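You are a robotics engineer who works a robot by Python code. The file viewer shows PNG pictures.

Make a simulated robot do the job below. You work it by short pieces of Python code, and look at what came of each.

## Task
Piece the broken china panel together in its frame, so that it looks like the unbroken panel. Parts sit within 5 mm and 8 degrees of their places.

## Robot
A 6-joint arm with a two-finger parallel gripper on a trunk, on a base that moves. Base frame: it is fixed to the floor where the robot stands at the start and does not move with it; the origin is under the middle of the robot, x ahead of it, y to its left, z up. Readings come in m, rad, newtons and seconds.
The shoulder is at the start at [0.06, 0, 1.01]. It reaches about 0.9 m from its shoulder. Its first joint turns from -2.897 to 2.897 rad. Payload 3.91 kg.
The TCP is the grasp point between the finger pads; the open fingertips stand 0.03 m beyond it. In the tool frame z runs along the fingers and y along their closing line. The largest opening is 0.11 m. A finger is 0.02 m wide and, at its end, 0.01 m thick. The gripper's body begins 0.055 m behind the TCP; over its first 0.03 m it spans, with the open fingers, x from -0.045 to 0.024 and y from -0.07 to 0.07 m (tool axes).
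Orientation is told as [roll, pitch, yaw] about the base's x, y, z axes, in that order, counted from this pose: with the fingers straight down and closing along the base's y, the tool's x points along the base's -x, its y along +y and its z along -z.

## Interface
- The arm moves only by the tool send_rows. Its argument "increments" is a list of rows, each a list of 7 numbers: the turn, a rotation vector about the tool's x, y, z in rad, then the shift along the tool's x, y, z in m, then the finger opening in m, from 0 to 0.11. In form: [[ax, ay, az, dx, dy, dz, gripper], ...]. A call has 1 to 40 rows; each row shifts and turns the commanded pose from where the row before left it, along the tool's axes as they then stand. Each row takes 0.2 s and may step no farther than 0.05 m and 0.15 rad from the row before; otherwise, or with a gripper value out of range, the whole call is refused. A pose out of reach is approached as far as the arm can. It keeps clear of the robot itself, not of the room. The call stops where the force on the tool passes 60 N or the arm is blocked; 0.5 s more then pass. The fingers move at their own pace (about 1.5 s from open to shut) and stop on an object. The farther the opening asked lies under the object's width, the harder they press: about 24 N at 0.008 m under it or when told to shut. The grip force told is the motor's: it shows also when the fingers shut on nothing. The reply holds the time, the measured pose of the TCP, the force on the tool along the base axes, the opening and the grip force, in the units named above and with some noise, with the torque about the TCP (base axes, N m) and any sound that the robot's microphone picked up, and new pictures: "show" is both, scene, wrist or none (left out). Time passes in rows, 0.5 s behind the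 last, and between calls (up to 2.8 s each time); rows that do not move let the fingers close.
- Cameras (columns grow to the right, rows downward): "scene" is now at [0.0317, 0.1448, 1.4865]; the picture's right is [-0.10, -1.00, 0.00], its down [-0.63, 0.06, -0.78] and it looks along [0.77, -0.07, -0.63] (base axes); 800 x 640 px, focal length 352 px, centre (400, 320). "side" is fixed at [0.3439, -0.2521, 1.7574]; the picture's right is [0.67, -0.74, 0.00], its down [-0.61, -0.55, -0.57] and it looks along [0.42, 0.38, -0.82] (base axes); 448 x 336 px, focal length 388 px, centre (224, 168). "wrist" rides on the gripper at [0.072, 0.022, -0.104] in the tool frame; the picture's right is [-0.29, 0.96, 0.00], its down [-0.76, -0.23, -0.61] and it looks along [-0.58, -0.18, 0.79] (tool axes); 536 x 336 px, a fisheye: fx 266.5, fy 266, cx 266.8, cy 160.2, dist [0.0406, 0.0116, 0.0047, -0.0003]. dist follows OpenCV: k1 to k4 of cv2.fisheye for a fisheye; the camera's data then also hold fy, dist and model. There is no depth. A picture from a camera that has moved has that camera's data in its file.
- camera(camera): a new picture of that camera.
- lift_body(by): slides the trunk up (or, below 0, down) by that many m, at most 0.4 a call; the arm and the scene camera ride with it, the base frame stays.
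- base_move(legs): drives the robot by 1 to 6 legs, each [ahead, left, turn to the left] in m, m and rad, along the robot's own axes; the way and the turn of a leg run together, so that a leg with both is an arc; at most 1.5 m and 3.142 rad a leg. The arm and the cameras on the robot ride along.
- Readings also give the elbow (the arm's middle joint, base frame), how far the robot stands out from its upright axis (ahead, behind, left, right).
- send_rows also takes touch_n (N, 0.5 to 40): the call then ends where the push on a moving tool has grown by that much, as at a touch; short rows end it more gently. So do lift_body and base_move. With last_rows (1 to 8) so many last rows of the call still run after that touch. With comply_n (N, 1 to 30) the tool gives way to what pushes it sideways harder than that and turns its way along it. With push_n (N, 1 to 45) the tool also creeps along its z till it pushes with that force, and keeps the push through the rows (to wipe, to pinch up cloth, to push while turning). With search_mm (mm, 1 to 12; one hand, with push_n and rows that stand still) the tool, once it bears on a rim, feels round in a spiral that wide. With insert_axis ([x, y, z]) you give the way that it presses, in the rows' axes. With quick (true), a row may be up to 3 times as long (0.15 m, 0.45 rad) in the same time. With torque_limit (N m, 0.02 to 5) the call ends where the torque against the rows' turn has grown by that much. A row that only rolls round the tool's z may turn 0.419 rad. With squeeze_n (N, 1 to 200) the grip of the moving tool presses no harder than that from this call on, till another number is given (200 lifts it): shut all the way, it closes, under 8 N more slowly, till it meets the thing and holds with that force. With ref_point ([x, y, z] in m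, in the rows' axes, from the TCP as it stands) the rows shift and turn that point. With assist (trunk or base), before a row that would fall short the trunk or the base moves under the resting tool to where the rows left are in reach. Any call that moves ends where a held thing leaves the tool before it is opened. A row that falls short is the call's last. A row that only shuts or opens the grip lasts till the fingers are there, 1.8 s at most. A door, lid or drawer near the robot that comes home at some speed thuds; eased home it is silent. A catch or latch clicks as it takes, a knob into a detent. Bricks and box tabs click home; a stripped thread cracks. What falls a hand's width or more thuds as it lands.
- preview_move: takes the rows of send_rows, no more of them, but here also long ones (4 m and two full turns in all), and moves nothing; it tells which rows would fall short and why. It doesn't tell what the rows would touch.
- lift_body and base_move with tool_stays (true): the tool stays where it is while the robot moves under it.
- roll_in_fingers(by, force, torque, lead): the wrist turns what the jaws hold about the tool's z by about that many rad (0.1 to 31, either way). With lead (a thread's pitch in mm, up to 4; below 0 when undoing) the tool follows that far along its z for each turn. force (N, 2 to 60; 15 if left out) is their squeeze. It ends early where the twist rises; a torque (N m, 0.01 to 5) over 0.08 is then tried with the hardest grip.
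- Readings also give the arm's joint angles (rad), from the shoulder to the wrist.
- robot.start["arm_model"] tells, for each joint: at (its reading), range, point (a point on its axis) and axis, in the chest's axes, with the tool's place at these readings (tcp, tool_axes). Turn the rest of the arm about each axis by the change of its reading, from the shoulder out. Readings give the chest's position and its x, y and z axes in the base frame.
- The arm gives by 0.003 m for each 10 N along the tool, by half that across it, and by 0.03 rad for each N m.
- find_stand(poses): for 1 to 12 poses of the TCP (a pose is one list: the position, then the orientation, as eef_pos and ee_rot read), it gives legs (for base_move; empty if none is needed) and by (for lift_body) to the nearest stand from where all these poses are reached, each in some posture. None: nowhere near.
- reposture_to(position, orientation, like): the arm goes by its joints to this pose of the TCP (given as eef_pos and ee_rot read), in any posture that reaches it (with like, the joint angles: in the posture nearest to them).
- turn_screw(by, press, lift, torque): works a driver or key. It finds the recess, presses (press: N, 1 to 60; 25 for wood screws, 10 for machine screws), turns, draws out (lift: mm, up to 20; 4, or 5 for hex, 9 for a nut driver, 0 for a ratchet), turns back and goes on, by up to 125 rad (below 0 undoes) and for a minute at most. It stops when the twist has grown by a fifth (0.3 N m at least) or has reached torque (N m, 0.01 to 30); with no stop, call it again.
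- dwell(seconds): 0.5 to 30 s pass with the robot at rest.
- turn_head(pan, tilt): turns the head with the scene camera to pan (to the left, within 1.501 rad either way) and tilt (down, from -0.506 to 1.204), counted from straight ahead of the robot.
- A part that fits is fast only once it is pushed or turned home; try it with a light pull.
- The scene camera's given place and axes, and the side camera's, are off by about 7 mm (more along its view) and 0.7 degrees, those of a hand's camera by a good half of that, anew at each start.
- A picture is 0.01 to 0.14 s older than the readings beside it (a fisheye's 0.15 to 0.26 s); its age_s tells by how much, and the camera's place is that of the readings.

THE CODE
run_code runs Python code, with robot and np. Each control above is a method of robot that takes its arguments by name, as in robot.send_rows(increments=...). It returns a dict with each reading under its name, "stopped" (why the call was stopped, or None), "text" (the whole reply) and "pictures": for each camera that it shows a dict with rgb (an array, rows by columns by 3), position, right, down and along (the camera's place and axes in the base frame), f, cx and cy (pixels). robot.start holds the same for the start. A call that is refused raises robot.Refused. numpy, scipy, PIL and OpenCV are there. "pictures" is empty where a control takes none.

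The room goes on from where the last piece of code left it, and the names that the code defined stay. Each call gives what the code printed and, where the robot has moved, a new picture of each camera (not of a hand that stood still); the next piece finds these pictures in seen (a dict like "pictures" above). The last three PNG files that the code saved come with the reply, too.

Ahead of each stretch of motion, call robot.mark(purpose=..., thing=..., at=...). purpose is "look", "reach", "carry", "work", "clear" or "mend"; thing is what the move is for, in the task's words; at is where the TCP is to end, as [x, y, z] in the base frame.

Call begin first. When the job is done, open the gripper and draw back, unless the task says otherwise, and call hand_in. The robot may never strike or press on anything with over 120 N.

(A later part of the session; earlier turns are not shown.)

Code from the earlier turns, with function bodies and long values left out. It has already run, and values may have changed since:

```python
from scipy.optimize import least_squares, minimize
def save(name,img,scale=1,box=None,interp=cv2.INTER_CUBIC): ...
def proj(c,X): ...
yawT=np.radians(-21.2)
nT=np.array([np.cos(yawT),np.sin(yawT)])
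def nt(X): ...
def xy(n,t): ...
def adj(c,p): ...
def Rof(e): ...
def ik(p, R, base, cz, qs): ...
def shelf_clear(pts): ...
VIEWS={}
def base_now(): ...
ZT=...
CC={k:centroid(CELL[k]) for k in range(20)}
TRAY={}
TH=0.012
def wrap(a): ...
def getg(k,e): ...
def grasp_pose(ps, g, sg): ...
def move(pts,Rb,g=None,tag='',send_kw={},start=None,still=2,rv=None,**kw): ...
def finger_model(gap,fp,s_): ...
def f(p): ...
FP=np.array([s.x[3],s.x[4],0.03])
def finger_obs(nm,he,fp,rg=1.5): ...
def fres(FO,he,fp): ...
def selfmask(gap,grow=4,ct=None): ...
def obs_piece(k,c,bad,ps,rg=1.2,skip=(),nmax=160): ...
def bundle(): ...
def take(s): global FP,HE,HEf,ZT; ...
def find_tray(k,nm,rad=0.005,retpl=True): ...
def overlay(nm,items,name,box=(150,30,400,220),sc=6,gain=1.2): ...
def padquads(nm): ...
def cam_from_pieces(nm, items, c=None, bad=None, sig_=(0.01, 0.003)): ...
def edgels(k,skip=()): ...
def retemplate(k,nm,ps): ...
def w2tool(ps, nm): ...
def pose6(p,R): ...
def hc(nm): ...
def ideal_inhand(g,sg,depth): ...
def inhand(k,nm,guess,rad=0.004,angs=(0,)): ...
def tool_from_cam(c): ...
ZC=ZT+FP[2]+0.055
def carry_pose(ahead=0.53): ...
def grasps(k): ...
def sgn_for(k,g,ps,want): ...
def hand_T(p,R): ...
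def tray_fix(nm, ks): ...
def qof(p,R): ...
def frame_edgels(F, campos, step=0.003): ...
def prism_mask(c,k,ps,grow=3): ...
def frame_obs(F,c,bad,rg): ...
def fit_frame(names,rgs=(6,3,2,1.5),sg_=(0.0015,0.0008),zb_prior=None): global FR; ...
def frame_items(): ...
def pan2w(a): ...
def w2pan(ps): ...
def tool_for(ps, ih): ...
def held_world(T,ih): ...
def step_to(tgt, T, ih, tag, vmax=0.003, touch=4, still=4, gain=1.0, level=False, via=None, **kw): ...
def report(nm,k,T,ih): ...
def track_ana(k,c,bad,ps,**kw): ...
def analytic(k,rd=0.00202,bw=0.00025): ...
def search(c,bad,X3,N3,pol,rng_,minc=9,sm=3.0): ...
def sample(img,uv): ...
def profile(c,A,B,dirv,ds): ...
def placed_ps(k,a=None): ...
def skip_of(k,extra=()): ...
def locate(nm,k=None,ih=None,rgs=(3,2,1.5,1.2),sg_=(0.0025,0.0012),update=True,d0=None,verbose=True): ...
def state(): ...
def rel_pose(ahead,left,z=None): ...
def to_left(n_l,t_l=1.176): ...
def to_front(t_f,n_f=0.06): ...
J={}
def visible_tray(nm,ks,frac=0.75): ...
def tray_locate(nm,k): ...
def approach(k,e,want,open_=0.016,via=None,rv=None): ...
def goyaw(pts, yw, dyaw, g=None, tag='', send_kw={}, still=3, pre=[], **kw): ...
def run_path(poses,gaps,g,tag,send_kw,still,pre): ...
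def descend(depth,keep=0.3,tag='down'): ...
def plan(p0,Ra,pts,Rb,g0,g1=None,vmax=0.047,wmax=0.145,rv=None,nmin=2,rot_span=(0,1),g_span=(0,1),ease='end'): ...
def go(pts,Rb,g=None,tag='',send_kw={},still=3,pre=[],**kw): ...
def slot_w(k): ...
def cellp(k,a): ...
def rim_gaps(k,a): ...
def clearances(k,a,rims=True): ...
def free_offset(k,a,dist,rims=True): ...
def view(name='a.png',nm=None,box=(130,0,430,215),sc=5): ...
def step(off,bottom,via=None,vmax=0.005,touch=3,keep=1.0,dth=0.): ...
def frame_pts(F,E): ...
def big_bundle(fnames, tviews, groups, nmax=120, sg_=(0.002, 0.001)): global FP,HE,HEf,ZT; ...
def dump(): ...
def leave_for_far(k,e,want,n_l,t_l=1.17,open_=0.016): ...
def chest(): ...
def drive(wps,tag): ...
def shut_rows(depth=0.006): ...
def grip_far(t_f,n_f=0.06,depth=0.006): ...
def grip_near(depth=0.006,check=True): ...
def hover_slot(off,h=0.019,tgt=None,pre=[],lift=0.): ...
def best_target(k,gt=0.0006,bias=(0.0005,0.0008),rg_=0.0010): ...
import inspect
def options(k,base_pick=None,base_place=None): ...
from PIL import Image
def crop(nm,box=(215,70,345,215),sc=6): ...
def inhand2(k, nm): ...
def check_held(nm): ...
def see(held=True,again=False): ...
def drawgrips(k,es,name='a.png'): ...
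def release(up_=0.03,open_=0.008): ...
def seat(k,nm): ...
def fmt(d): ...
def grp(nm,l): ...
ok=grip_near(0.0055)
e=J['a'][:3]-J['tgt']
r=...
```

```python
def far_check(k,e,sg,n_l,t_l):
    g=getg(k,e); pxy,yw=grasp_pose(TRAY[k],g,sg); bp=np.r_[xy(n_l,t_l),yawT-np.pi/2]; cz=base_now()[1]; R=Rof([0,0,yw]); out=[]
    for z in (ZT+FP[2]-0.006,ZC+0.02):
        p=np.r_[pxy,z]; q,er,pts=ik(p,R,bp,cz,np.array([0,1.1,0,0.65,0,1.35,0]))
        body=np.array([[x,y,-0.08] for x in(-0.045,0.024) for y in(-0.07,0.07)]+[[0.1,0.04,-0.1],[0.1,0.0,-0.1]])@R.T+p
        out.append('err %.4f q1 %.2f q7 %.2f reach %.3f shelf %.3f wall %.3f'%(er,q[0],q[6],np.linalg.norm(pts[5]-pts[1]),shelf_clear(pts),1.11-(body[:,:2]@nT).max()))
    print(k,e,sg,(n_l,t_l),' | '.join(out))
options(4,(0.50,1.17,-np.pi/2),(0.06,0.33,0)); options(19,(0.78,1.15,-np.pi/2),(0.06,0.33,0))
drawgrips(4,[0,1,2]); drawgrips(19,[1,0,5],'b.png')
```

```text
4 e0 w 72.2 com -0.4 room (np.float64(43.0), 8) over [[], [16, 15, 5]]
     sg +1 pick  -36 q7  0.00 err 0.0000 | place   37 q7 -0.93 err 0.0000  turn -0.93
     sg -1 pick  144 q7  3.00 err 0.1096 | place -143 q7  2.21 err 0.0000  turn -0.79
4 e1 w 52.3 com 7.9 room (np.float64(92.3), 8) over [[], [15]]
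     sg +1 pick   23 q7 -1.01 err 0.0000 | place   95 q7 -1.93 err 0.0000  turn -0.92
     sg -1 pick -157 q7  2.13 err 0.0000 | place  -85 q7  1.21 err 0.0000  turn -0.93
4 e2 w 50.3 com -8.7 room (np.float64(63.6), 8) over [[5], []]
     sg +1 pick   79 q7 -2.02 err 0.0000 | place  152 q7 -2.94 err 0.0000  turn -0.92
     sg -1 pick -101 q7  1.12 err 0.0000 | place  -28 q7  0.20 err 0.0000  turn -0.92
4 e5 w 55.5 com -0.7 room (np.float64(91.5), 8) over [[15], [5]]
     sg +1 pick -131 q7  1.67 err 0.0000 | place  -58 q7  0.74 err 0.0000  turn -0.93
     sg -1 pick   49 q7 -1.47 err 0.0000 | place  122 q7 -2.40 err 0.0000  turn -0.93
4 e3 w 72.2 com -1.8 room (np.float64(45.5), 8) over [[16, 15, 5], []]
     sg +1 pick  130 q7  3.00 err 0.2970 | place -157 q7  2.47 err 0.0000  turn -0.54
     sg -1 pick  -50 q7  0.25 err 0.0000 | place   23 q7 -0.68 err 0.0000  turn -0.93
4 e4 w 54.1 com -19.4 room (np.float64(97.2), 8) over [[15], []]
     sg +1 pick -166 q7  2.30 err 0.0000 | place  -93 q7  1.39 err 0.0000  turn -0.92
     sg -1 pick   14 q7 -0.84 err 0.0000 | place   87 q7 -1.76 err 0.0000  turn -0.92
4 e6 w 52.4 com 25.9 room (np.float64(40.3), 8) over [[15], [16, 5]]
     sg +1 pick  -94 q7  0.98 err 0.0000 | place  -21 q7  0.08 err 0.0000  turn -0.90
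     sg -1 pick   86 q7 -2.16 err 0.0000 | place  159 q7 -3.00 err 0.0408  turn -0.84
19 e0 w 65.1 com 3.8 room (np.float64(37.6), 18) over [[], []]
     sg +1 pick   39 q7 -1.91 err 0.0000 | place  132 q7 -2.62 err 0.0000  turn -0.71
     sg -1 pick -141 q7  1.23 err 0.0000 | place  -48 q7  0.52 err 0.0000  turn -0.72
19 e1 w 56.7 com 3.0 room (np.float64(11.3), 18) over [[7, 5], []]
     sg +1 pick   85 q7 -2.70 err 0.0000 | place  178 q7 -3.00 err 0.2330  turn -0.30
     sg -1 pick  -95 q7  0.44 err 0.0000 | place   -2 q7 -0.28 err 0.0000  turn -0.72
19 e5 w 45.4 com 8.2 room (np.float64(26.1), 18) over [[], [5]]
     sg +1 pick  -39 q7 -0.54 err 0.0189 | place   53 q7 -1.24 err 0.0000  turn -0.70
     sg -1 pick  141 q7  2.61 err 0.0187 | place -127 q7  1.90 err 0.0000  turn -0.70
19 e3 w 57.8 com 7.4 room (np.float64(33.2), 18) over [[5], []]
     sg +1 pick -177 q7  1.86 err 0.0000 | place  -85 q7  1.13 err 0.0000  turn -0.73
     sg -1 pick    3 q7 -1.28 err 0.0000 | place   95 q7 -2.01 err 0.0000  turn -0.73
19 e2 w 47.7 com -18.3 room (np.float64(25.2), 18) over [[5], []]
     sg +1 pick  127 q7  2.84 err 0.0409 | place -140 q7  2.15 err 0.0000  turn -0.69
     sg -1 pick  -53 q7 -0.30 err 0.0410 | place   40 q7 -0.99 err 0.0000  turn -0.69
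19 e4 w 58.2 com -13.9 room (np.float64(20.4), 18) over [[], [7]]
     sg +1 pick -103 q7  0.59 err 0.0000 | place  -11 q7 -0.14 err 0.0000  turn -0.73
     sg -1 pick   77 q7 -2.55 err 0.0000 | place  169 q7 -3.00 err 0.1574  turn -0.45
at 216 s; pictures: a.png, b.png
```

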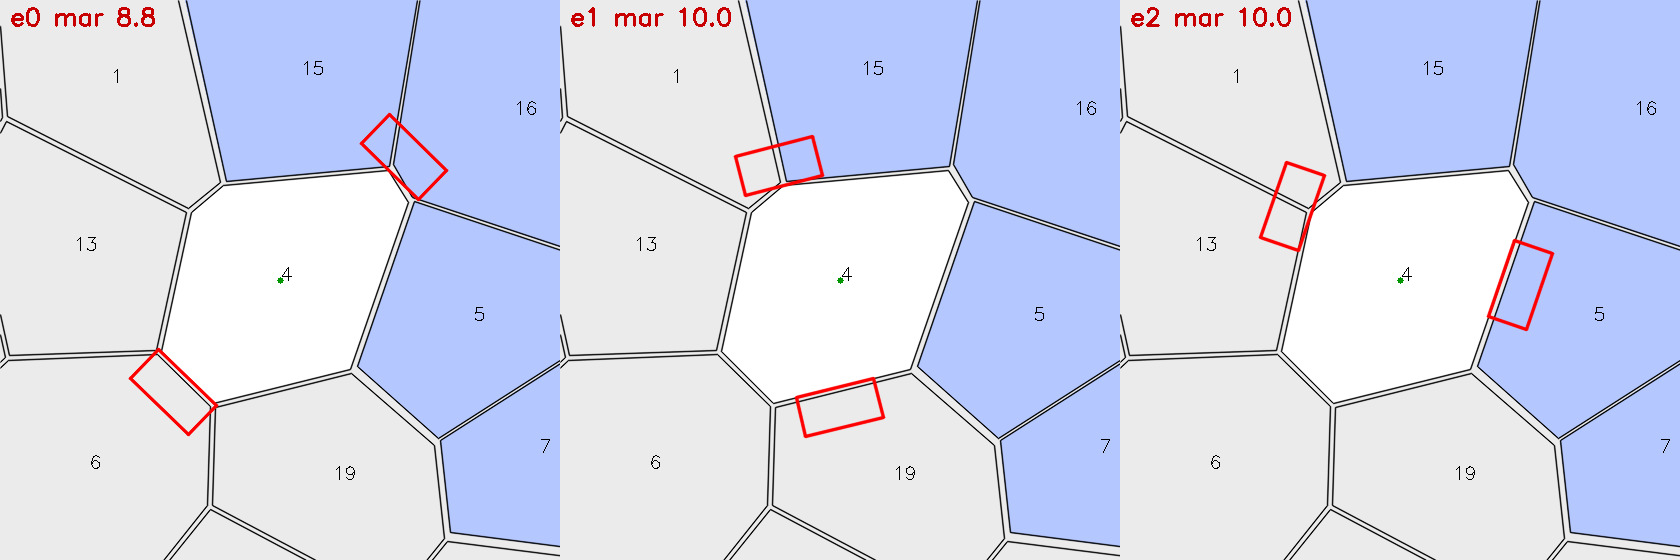

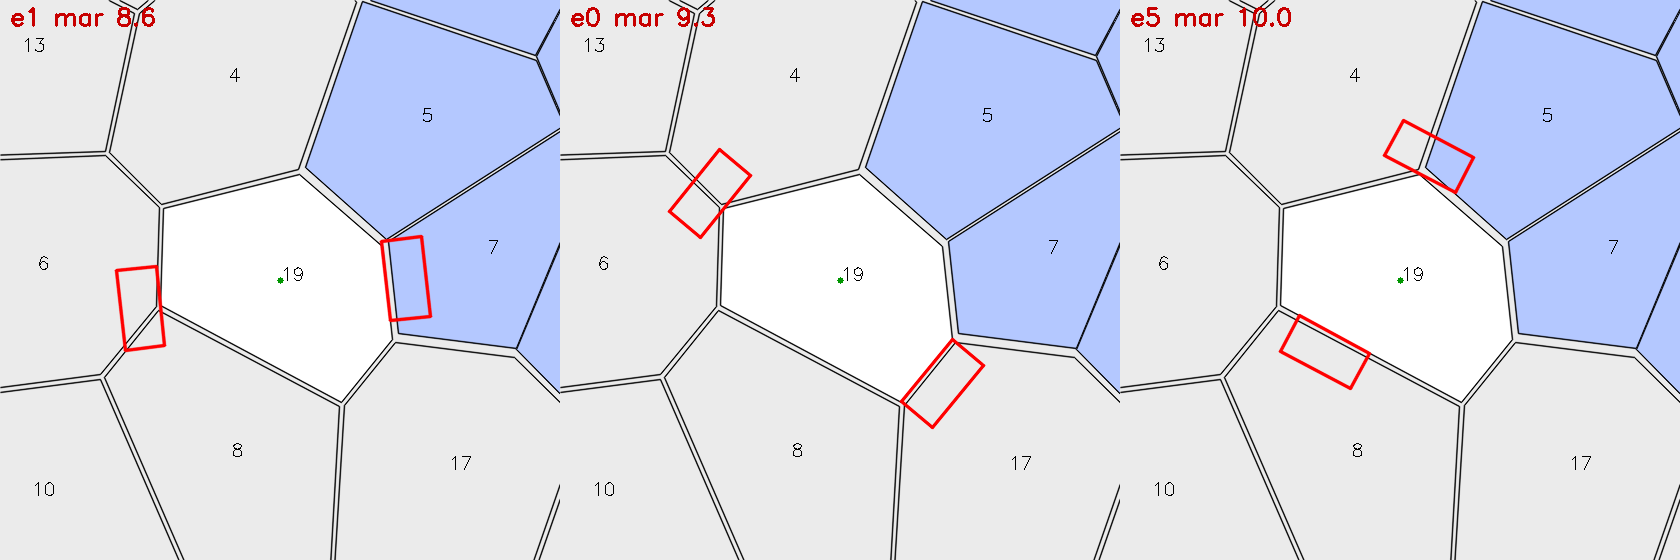

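```python
for e,sg in ((2,-1),(5,1),(0,1),(3,-1),(1,-1)):
    far_check(4,e,sg,0.50,1.17)
far_check(4,2,-1,0.53,1.17); far_check(4,2,-1,0.47,1.17)
print(getg(4,5),getg(4,2)); drawgrips(4,[5,3])
for nm in ('h9','g9','h14','g14'):
    v=VIEWS[nm]; print(nm,nt(np.array(v['eef'])),np.degrees(wrap(v['rot'][2]-yawT)))
```

```text
4 2 -1 (0.5, 1.17) err 0.0000 q1 -0.93 q7 1.12 reach 0.645 shelf 0.169 wall 0.021 | err 0.0000 q1 -0.93 q7 1.12 reach 0.657 shelf 0.127 wall 0.021
4 5 1 (0.5, 1.17) err 0.0000 q1 -0.95 q7 1.67 reach 0.639 shelf 0.166 wall -0.002 | err 0.0000 q1 -0.95 q7 1.67 reach 0.652 shelf 0.124 wall -0.002
4 0 1 (0.5, 1.17) err 0.0000 q1 -0.94 q7 0.00 reach 0.639 shelf 0.166 wall 0.018 | err 0.0000 q1 -0.94 q7 0.00 reach 0.652 shelf 0.124 wall 0.018
4 3 -1 (0.5, 1.17) err 0.0000 q1 -0.94 q7 0.25 reach 0.641 shelf 0.167 wall 0.011 | err 0.0000 q1 -0.94 q7 0.25 reach 0.653 shelf 0.125 wall 0.011
4 1 -1 (0.5, 1.17) err 0.0000 q1 -0.96 q7 2.13 reach 0.644 shelf 0.169 wall -0.021 | err 0.0000 q1 -0.96 q7 2.13 reach 0.656 shelf 0.127 wall -0.021
4 2 -1 (0.53, 1.17) err 0.0000 q1 -0.91 q7 1.09 reach 0.621 shelf 0.150 wall 0.021 | err 0.0000 q1 -0.91 q7 1.09 reach 0.633 shelf 0.112 wall 0.021
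4 2 -1 (0.47, 1.17) err 0.0000 q1 -0.96 q7 1.15 reach 0.669 shelf 0.192 wall 0.021 | err 0.0000 q1 -0.96 q7 1.15 reach 0.681 shelf 0.148 wall 0.021
{'k': 4, 'e': 5, 'ang': np.float64(2.2746190817944973), 'x0': np.float64(-0.0007340360771191925), 'yc': np.float64(-0.00043789513883499796), 'w': np.float64(0.055506134855575484), 'fl': (np.float64(-0.006057392833608034), np.float64(0.004589320679369649)), 'xm': np.float64(-0.0009894544951737515), 'sl': [np.float64(26.187483879168784), np.float64(30.644190405463714)], 'mar': np.float64(0.0050679383384342825), 'sc': np.float64(4.672156540364782)} {'k': 4, 'e': 2, 'ang': np.float64(-0.3321315526118979), 'x0': np.float64(-0.008711210505769562), 'yc': np.float64(-0.0014191643903186165), 'w': np.float64(0.050337810855104956), 'fl': (np.float64(-0.018711210505769564), np.float64(0.001288789494230438)), 'xm': np.float64(-0.008711210505769562), 'sl': [np.float64(30.64419040546374), np.float64(6.772921346574858)], 'mar': np.float64(0.01), 'sc': np.float64(6.515515797692175)}
h9 [1.018 0.639] 3.209125232892152
g9 [1.017 0.64 ] 2.5788716582482394
h14 [1.008 0.532] -18.964341438670708
g14 [1.007 0.535] -18.964341438670708
at 216 s; pictures: a.png
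```

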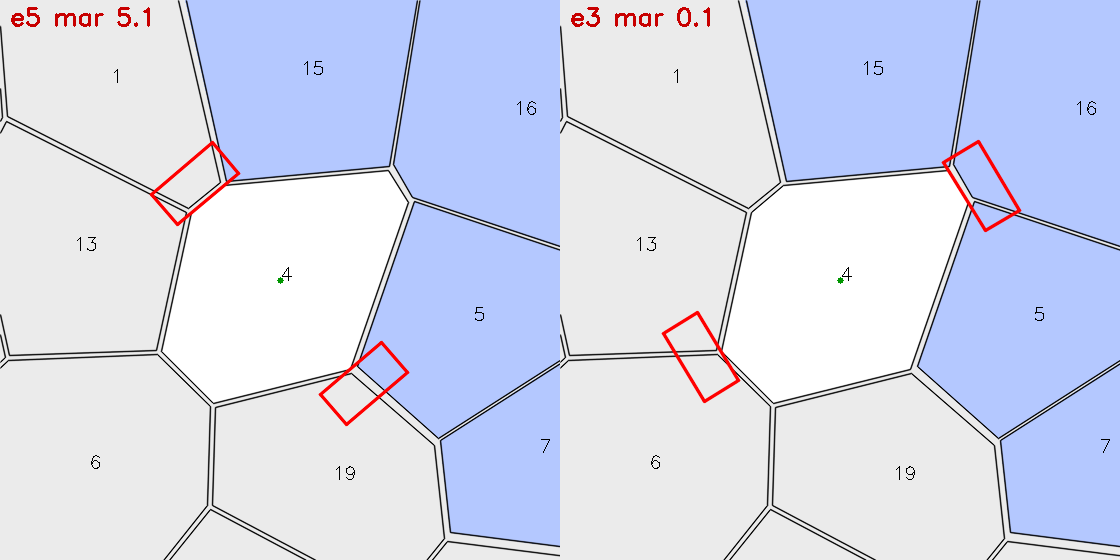

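```python
far_check(4,1,1,0.50,1.17); far_check(4,4,-1,0.50,1.17)
for e,sg in ((3,-1),(0,1),(5,1),(1,-1)):
    for nl,tl in ((0.78,1.15),(0.78,1.13),(0.85,1.14)): far_check(19,e,sg,nl,tl)
print(getg(19,3)); drawgrips(19,[3])
for nm in ('g9','g14'):
    v=VIEWS[nm]; R=Rof(v['rot']); body=np.array([[x,y,-0.08] for x in(-0.045,0.024) for y in(-0.07,0.07)])@R.T+v['eef']; print(nm,1.11-(body[:,:2]@nT).max())
save('b.png',VIEWS['h9']['rgb'],3); save('c.png',VIEWS['h14']['rgb'],3)
```

```text
4 1 1 (0.5, 1.17) err 0.0000 q1 -0.96 q7 -1.01 reach 0.644 shelf 0.169 wall 0.018 | err 0.0000 q1 -0.96 q7 -1.01 reach 0.656 shelf 0.127 wall 0.018
4 4 -1 (0.5, 1.17) err 0.0000 q1 -0.97 q7 -0.84 reach 0.651 shelf 0.173 wall 0.015 | err 0.0000 q1 -0.97 q7 -0.84 reach 0.663 shelf 0.132 wall 0.015
19 3 -1 (0.78, 1.15) err 0.0000 q1 -0.34 q7 -1.28 reach 0.691 shelf 0.204 wall 0.054 | err 0.0097 q1 -0.34 q7 -1.28 reach 0.699 shelf 0.158 wall 0.054
19 3 -1 (0.78, 1.13) err 0.0000 q1 -0.35 q7 -1.27 reach 0.673 shelf 0.165 wall 0.054 | err 0.0000 q1 -0.35 q7 -1.27 reach 0.684 shelf 0.145 wall 0.054
19 3 -1 (0.85, 1.14) err 0.0000 q1 -0.24 q7 -1.38 reach 0.662 shelf 0.148 wall 0.054 | err 0.0000 q1 -0.24 q7 -1.38 reach 0.673 shelf 0.126 wall 0.054
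19 0 1 (0.78, 1.15) err 0.0000 q1 -0.35 q7 -1.91 reach 0.698 shelf 0.225 wall 0.011 | err 0.0258 q1 -0.35 q7 -1.91 reach 0.699 shelf 0.159 wall 0.011
19 0 1 (0.78, 1.13) err 0.0000 q1 -0.36 q7 -1.90 reach 0.679 shelf 0.176 wall 0.011 | err 0.0000 q1 -0.36 q7 -1.90 reach 0.690 shelf 0.158 wall 0.011
19 0 1 (0.85, 1.14) err 0.0000 q1 -0.26 q7 -2.00 reach 0.667 shelf 0.156 wall 0.011 | err 0.0000 q1 -0.26 q7 -2.00 reach 0.679 shelf 0.135 wall 0.011
19 5 1 (0.78, 1.15) err 0.0189 q1 -0.35 q7 -0.54 reach 0.699 shelf 0.230 wall 0.011 | err 0.0471 q1 -0.35 q7 -0.54 reach 0.699 shelf 0.160 wall 0.011
19 5 1 (0.78, 1.13) err 0.0000 q1 -0.36 q7 -0.53 reach 0.687 shelf 0.194 wall 0.011 | err 0.0000 q1 -0.36 q7 -0.53 reach 0.699 shelf 0.158 wall 0.011
19 5 1 (0.85, 1.14) err 0.0000 q1 -0.26 q7 -0.63 reach 0.676 shelf 0.170 wall 0.011 | err 0.0000 q1 -0.26 q7 -0.63 reach 0.687 shelf 0.152 wall 0.011
19 1 -1 (0.78, 1.15) err 0.0000 q1 -0.35 q7 0.44 reach 0.696 shelf 0.217 wall 0.020 | err 0.0208 q1 -0.35 q7 0.44 reach 0.699 shelf 0.159 wall 0.020
19 1 -1 (0.78, 1.13) err 0.0000 q1 -0.36 q7 0.45 reach 0.677 shelf 0.172 wall 0.020 | err 0.0000 q1 -0.36 q7 0.45 reach 0.688 shelf 0.155 wall 0.020
19 1 -1 (0.85, 1.14) err 0.0000 q1 -0.26 q7 0.34 reach 0.665 shelf 0.153 wall 0.020 | err 0.0000 q1 -0.26 q7 0.34 reach 0.677 shelf 0.132 wall 0.020
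{'k': 19, 'e': 3, 'ang': np.float64(1.8175612652900655), 'x0': np.float64(0.0073523433084671744), 'yc': np.float64(-0.004299000734717199), 'w': np.float64(0.057799139077474374), 'fl': (np.float64(-0.0026476566915328258), np.float64(0.011143810174135443)), 'xm': np.float64(0.0073523433084671744), 'sl': [np.float64(42.13143650552288), np.float64(36.621767293772756)], 'mar': np.float64(0.0037914668656682683), 'sc': np.float64(0.8505295422813983)}
g9 0.045517647272925954
g14 0.038068923595627524
at 216 s; pictures: a.png, b.png, c.png
```

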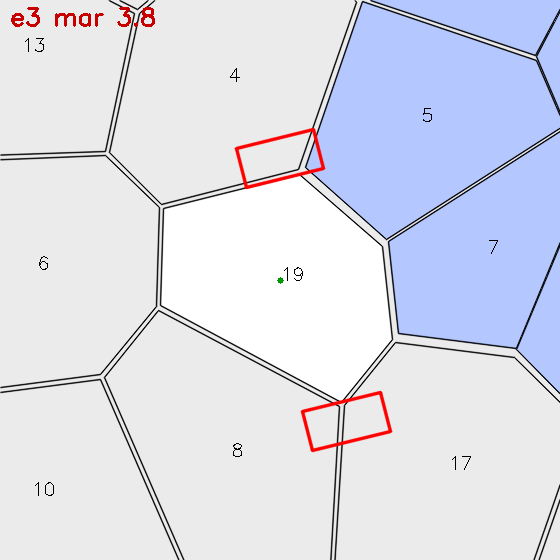

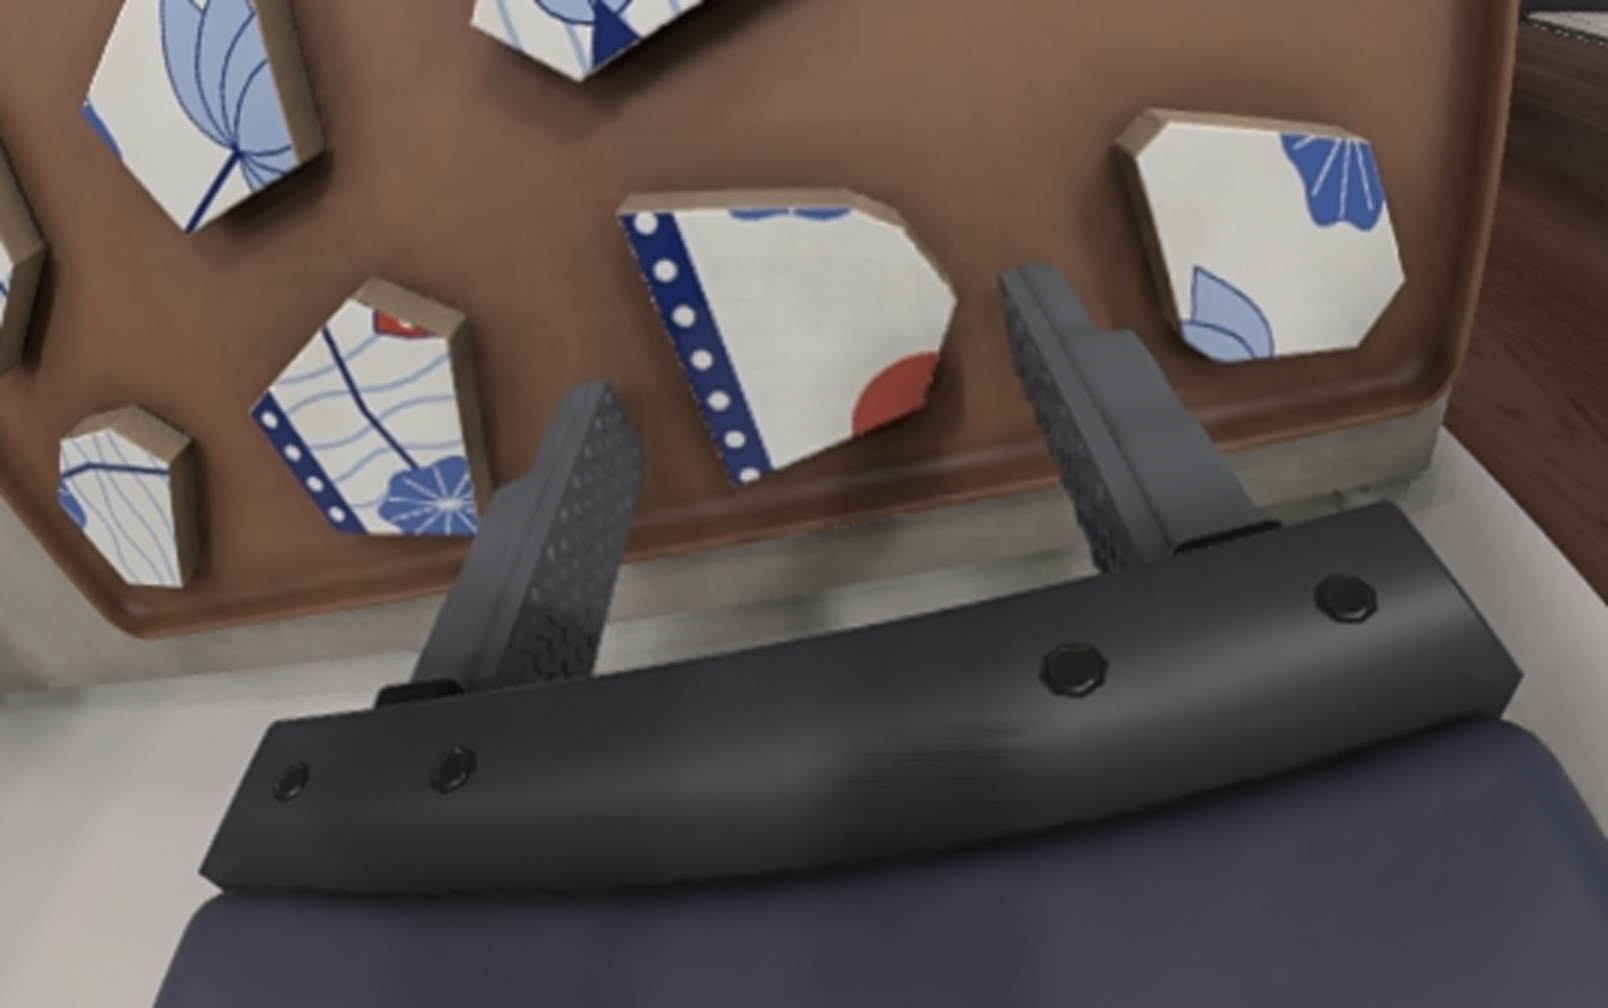

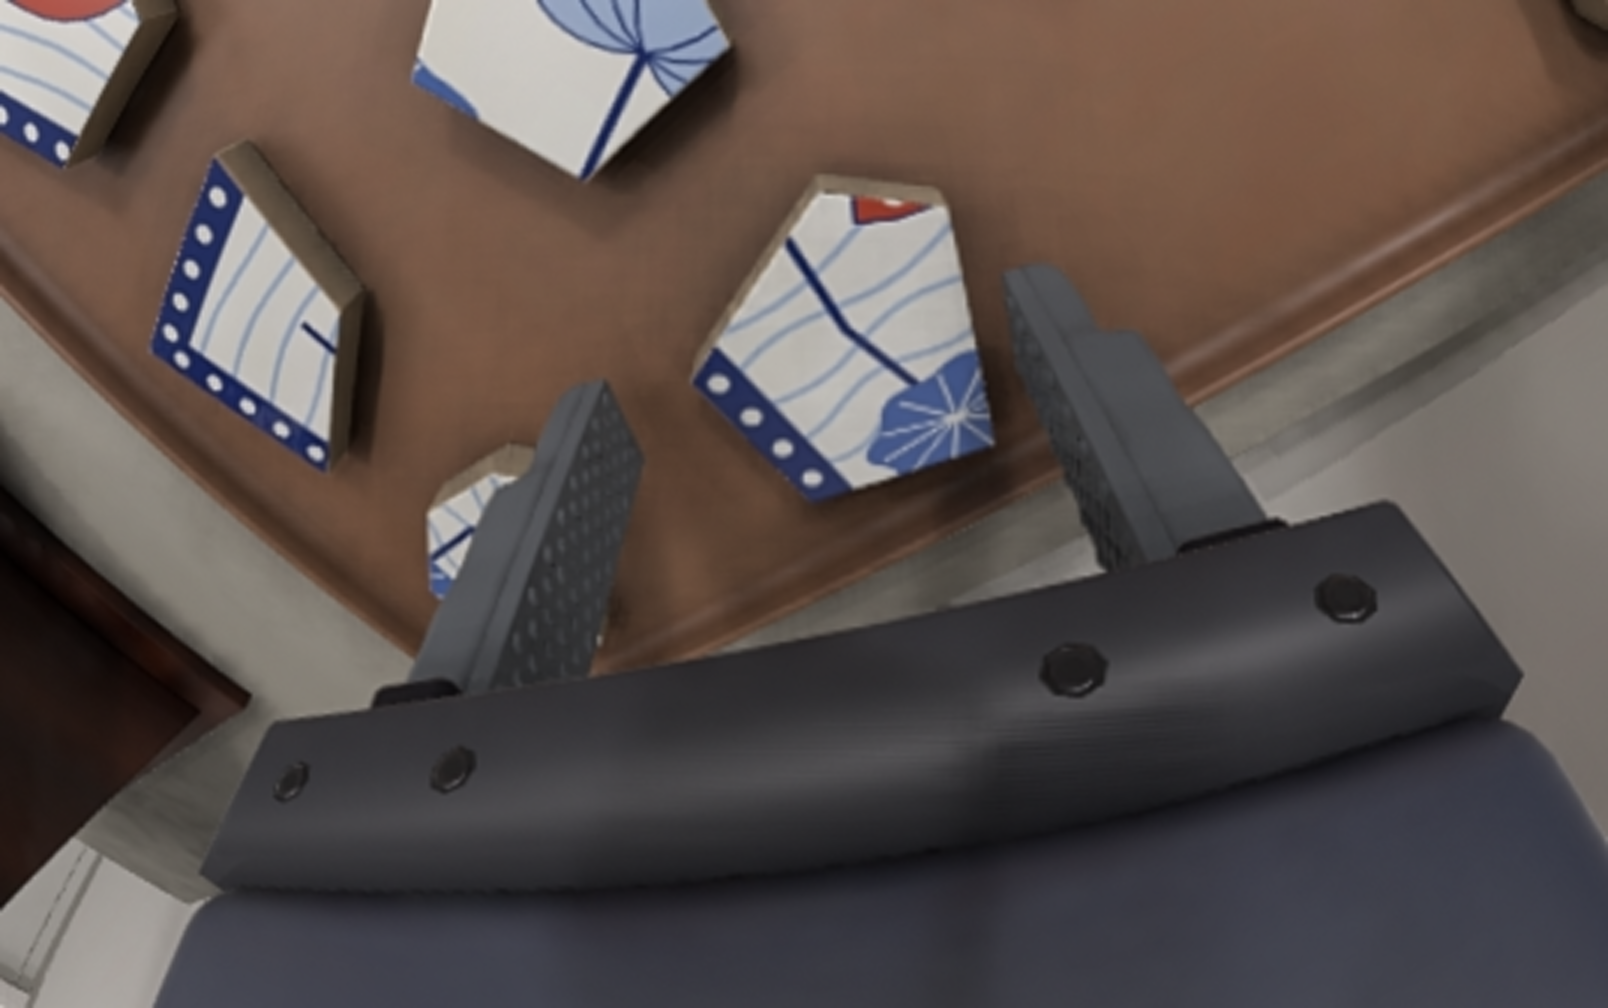

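```python
cs=robot.camera(camera='scene')['pictures']['scene']; VIEWS['sc5']=cs
for nm in ('sc2','sc3','sc5'): print(nm,np.round(nt(np.array(VIEWS[nm]['position'])),3),np.round(VIEWS[nm]['position'][2],3),np.round(VIEWS[nm]['along'],2))
save('a.png',VIEWS['sc2']['rgb'],2); save('b.png',VIEWS['sc3']['rgb'],2); save('c.png',VIEWS['sc5']['rgb'],2)
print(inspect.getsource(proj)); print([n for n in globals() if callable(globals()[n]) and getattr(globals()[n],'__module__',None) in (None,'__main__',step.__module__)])
```

```text
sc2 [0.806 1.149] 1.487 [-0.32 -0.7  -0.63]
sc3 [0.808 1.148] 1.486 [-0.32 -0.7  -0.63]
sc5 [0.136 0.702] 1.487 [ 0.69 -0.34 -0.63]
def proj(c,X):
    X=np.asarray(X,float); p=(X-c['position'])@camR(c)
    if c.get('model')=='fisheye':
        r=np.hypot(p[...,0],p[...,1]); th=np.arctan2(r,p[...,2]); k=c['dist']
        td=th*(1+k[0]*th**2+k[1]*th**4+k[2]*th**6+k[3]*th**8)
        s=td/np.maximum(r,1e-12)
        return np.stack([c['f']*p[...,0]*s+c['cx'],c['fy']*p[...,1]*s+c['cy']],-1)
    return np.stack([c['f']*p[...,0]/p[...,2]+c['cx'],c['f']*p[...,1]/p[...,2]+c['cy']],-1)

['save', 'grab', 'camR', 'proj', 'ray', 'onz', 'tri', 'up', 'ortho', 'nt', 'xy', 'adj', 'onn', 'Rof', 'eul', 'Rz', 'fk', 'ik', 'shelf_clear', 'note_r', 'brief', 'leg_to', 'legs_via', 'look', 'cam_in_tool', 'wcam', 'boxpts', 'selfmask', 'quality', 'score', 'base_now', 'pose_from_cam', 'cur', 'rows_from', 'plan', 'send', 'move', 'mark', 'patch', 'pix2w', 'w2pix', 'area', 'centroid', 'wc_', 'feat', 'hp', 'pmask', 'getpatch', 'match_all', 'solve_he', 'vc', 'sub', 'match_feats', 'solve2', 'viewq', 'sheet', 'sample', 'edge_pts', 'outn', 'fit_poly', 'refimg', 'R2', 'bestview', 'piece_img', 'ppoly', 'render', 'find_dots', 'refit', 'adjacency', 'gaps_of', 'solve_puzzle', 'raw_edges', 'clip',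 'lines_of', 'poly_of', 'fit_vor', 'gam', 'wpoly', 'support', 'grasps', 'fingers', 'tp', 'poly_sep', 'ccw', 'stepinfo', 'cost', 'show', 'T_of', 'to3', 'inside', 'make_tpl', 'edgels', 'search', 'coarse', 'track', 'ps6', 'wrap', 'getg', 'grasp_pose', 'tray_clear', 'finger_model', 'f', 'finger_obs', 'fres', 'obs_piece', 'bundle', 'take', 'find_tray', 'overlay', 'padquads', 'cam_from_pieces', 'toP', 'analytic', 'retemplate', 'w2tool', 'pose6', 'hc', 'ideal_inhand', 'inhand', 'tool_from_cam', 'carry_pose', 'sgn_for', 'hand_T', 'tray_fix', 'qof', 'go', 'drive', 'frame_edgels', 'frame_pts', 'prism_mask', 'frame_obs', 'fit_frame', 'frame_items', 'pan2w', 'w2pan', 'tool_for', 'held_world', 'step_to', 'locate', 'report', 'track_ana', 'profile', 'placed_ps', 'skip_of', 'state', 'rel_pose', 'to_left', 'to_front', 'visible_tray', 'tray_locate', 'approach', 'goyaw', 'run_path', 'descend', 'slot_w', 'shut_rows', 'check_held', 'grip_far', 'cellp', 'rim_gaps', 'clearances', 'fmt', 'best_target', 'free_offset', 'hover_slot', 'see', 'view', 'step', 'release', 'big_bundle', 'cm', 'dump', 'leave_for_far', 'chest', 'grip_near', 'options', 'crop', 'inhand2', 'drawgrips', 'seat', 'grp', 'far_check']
at 216 s; pictures: a.png, b.png, c.png
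```

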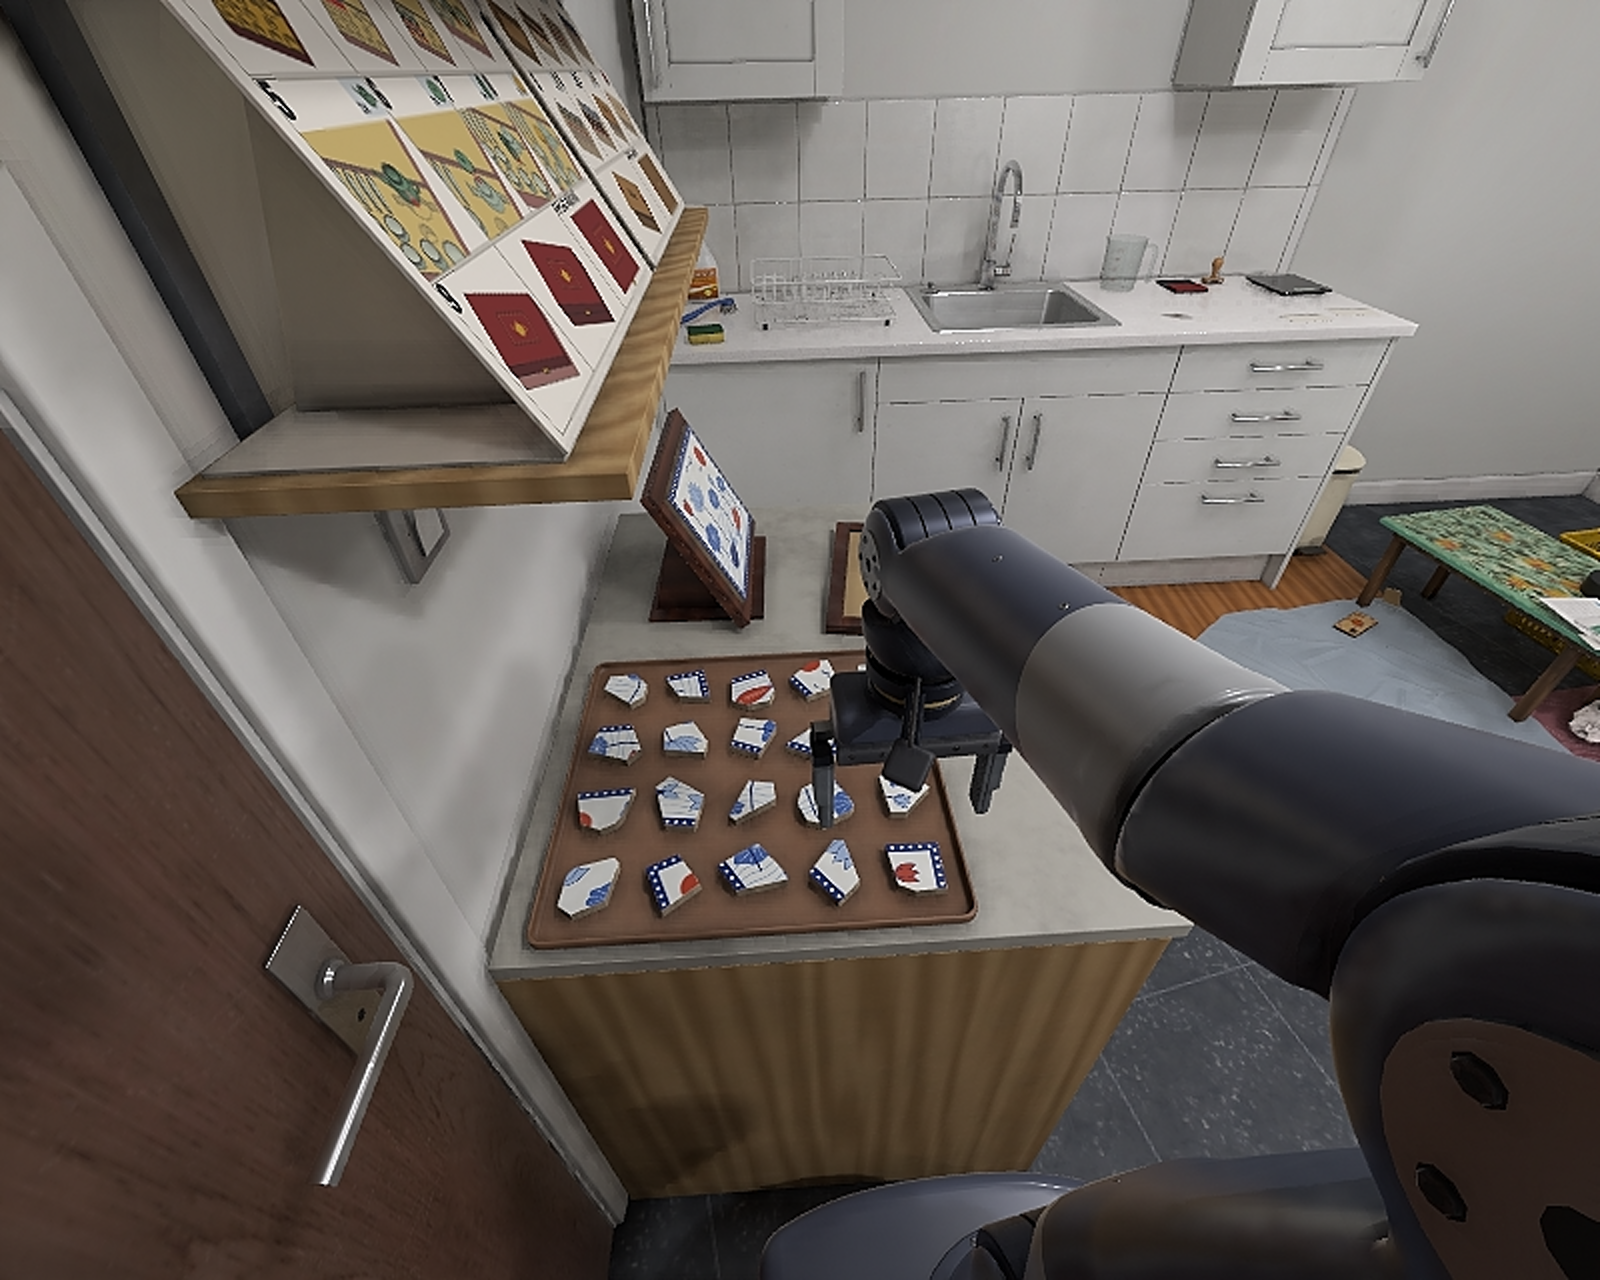

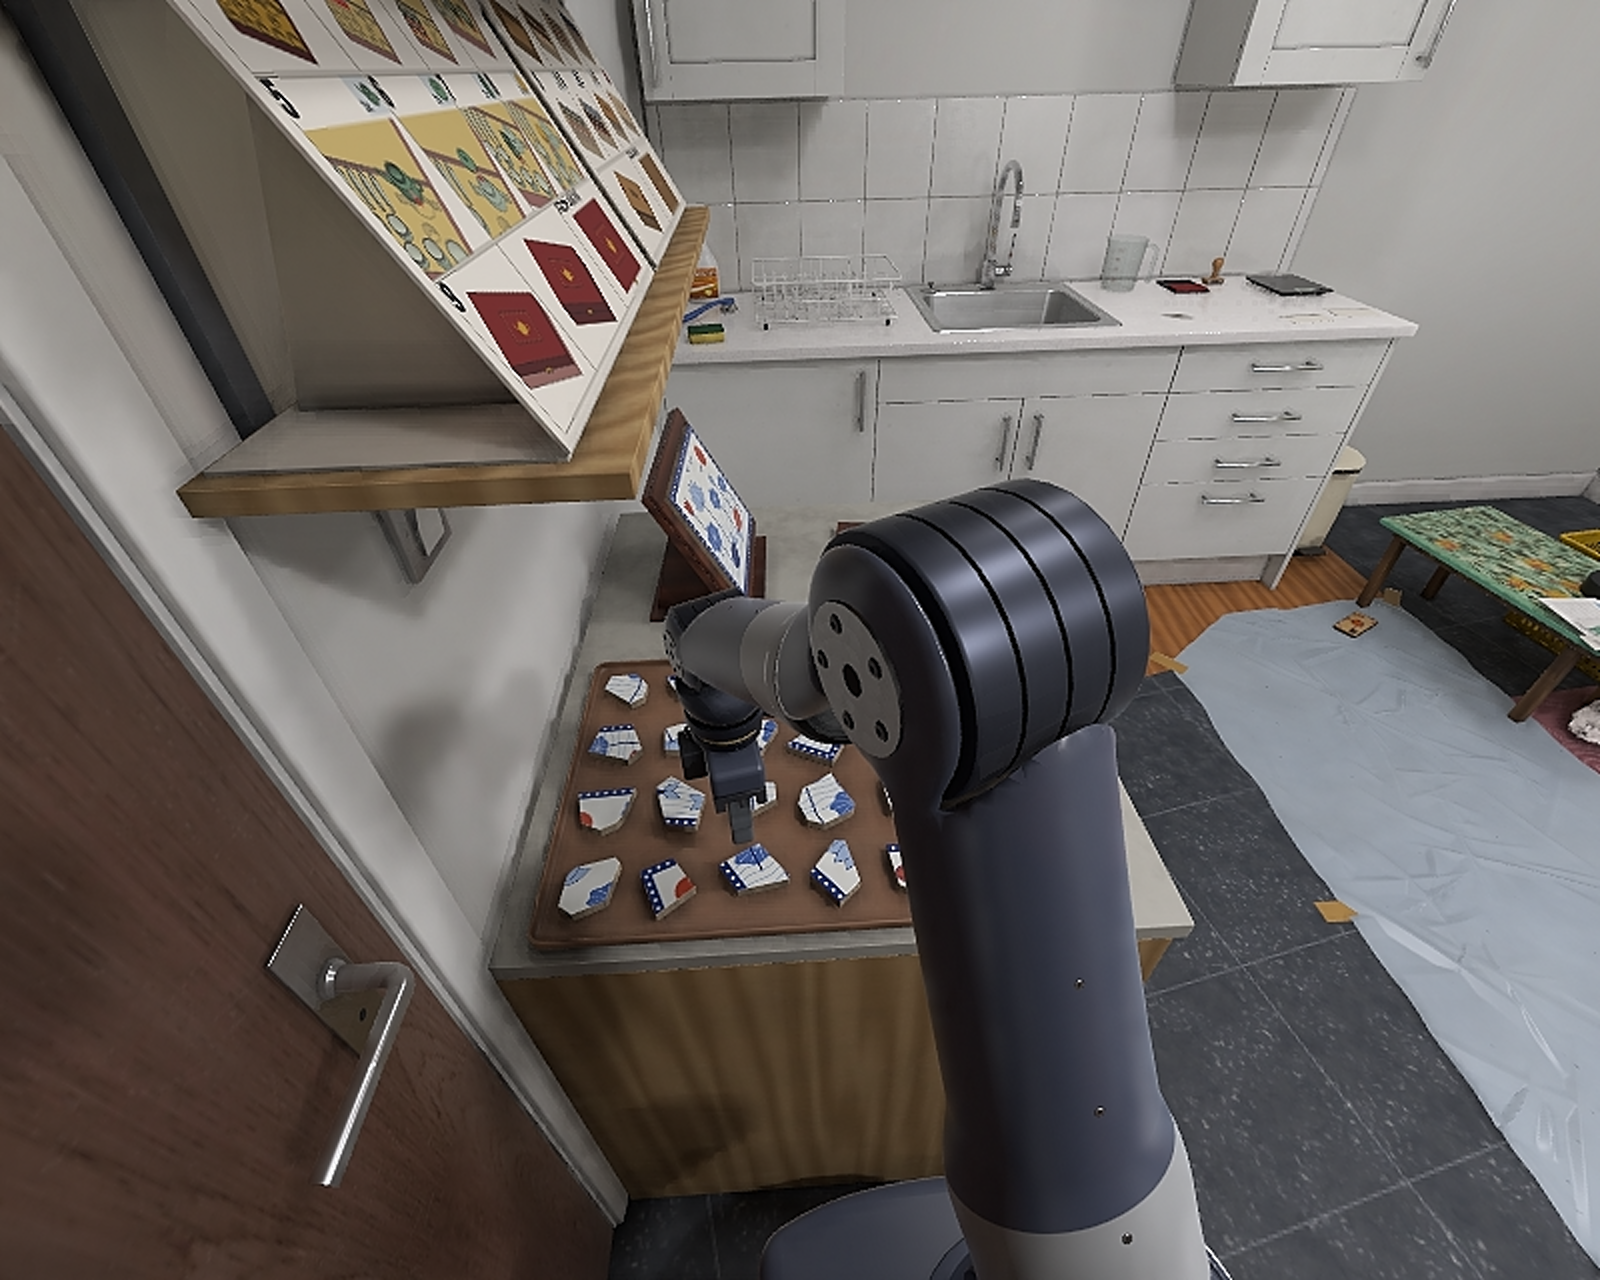

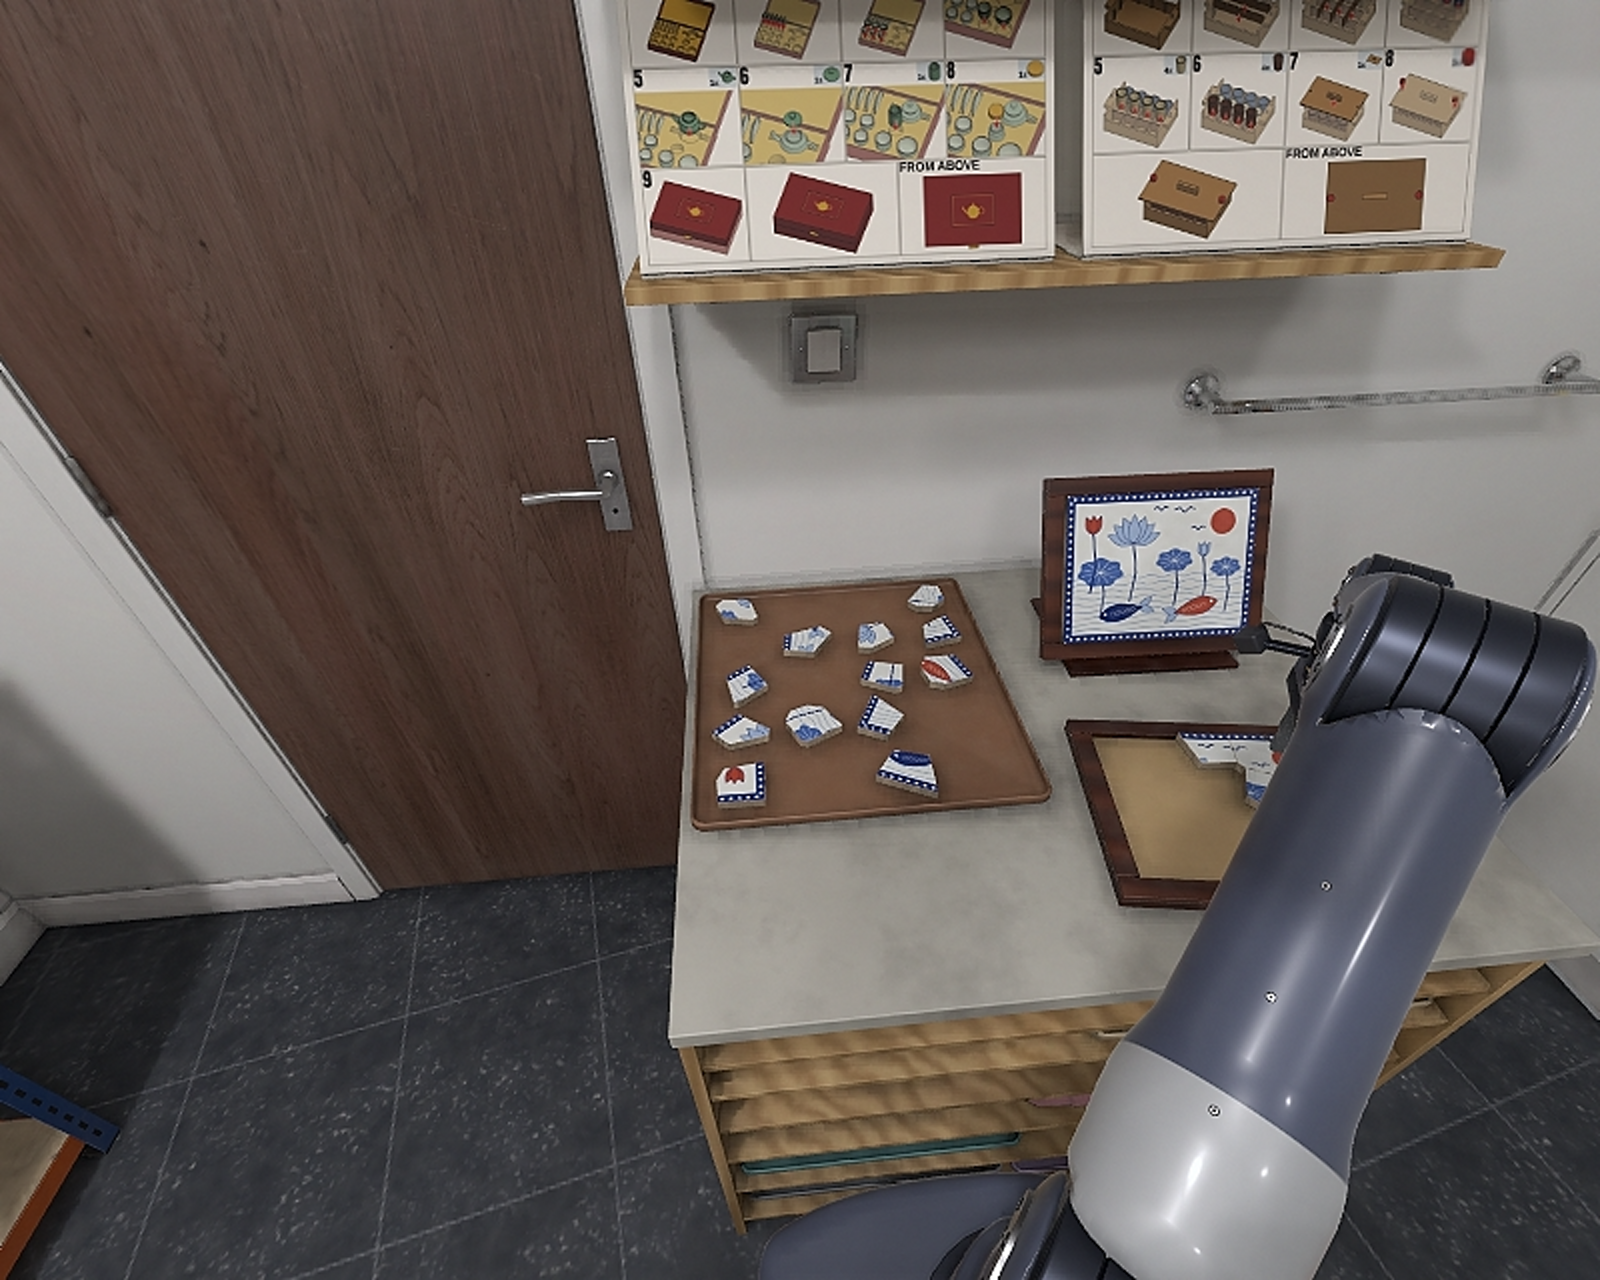

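```python
o2={4:(589,886),9:(606,808),14:(615,742),19:(627,688),0:(915,866),1:(835,871),2:(754,866),18:(689,684),13:(686,737),8:(681,801)}
o5={4:(737,609),19:(926,596),0:(740,779),10:(908,770),8:(806,638),2:(746,684),17:(945,669),18:(940,629)}
px=lambda u:(np.array(u,float)+0.5)/2-0.5
def fcal(p):
    r=[]
    for nm,o in (('sc2',o2),('sc5',o5)):
        c=adj(VIEWS[nm],p); r+=[(proj(c,np.r_[TRAY[k][:2],ZT])-px(u)) for k,u in o.items()]
    return np.r_[np.concatenate(r),p[:3]/0.012,p[3:]/0.007]
s=least_squares(fcal,np.zeros(6),x_scale=0.001); SCAL=s.x; print(np.round(s.x*1000,1),np.abs(s.fun[:-6]).mean())
c2,c5=adj(VIEWS['sc2'],SCAL),adj(VIEWS['sc5'],SCAL)
def tri2(u2,u5):
    s=least_squares(lambda X:np.r_[proj(c2,X)-px(u2),proj(c5,X)-px(u5)],np.r_[xy(1.1,0.6),1.1]); return np.round(nt(s.x),4),round(s.x[2],4),np.round(s.fun,1)
print('switch front-bottom-left',tri2((418,583),(794,382)))
print('switch front-bottom-right',tri2((451,531),(856,380)))
print('handle plate top right',tri2((299,906),(615,438)),'top left',tri2((264,965),(586,439)))
print('table corner',tri2((489,968),(693,590)))
save('a.png',VIEWS['sc2']['rgb'],10,(1700,2400,2500,3100)) if False else None
Image.fromarray(np.hstack([np.array(Image.fromarray(VIEWS['sc2']['rgb']).crop((170,240,250,310)).resize((800,700),Image.BICUBIC)),np.array(Image.fromarray(VIEWS['sc5']['rgb']).crop((375,140,455,210)).resize((800,700),Image.BICUBIC))])).save('a.png')
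```

```text
[ -3.7 -12.3  11.8  -1.1  -4.5 -10.8] 0.5789623519277396
switch front-bottom-left (array([1.117, 0.631]), np.float64(1.1522), array([ 0.1,  0.2,  0.1, -0.3]))
switch front-bottom-right (array([1.117, 0.543]), np.float64(1.1519), array([ 0.2,  0.5,  0.3, -0.7]))
handle plate top right (array([1.125, 0.893]), np.float64(1.0804), array([-0., -0., -0.,  0.])) top left (array([1.125, 0.933]), np.float64(1.0827), array([ 0.1,  0.2,  0.4, -0.5]))
table corner (array([1.104, 0.809]), np.float64(0.8197), array([ 0. ,  0. ,  0. , -0.1]))
Traceback (most recent call last):
  File "code104", line 18, in <module>
    Image.fromarray(np.hstack([np.array(Image.fromarray(VIEWS['sc2']['rgb']).crop((170,240,250,310)).resize((800,700),Image.BICUBIC)),np.array(Image.fromarray(VIEWS['sc5']['rgb']).crop((375,140,455,210)).resize((800,700),Image.BICUBIC))])).save('a.png')
                                        ~~~~~~~~~~~~~~~^^^^^^^^^^^^^^^^^^^^^
TypeError: Cannot handle this data type: (1, 1, 3), <f4
at 216 s; pictures: none, as the robot has not moved
```

```python
r=leave_for_far(4,2,yawT+np.radians(-101),0.50,1.17)
```

```text
t 220.6 stop None pos [0.8056, 0.3451, 0.9234] rot [-0.004, -0.003, -1.491] F [0.5, -0.4, -0.3] gap 0.0665 grip 0.1 q [-0.106, 0.625, 0.0, 1.47, -0.002, 1.049, 1.232]
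   ["joints allow a turn about the tool's z of: [1.745, -4.189]"]
   rows 17 told-cmd mm [ 0.62 -0.52  1.18] mrad [-1.5  2.7 -3.5] dq [-890. -357.  591.   -0. -233.  -44.] qerr [-0.2  0.8 -5.6 -2.4  7.1  4.9]
drive [[-0.054, 0.247, -0.005], [0.0, 0.581, -1.571], [0.006, 0.08, 0.0]] t 227.2 None ['cut short: leg 2'] at [0.5   1.167] -90.2 gap 0.0665 0.0
   told-cmd [-3.5 -0.   1.1]
q [-0.94  1.15  0.    0.65 -0.    1.35  1.12] ik 0.0000 shelf 0.159 finger room (np.float64(63.6), 8) reach 0.645
t 231.3 stop None pos [1.2075, 0.3088, 0.88] rot [-0.004, 0.003, -2.136] F [-0.1, 0.5, 0.1] gap 0.0665 grip 0.0 q [-0.935, 1.148, 0.0, 0.637, 0.0, 1.358, 1.127]
   ['mean force: [-0.13, 0.13, -0.23]', "joints allow a turn about the tool's z of: [1.745, -4.014]"]
   rows 20 told-cmd mm [-1.46 -3.46 -0.63] mrad [  3.    0.6 -11.1] dq [-833.  523. -828.    0.  306. -104.] qerr [  5.2  10.5 -19.    1.1  11.4   5.7]
tray h4 [2, 4] cc 0.87 [-3.   4.2 -2.9 -1.7 -1.7 -1.4] res 0.09
shard vs map [-0.    0.02  0.09 -0.95  2.07 -2.47] res 0.13
at 231 s; pictures: scene, wrist, side
```

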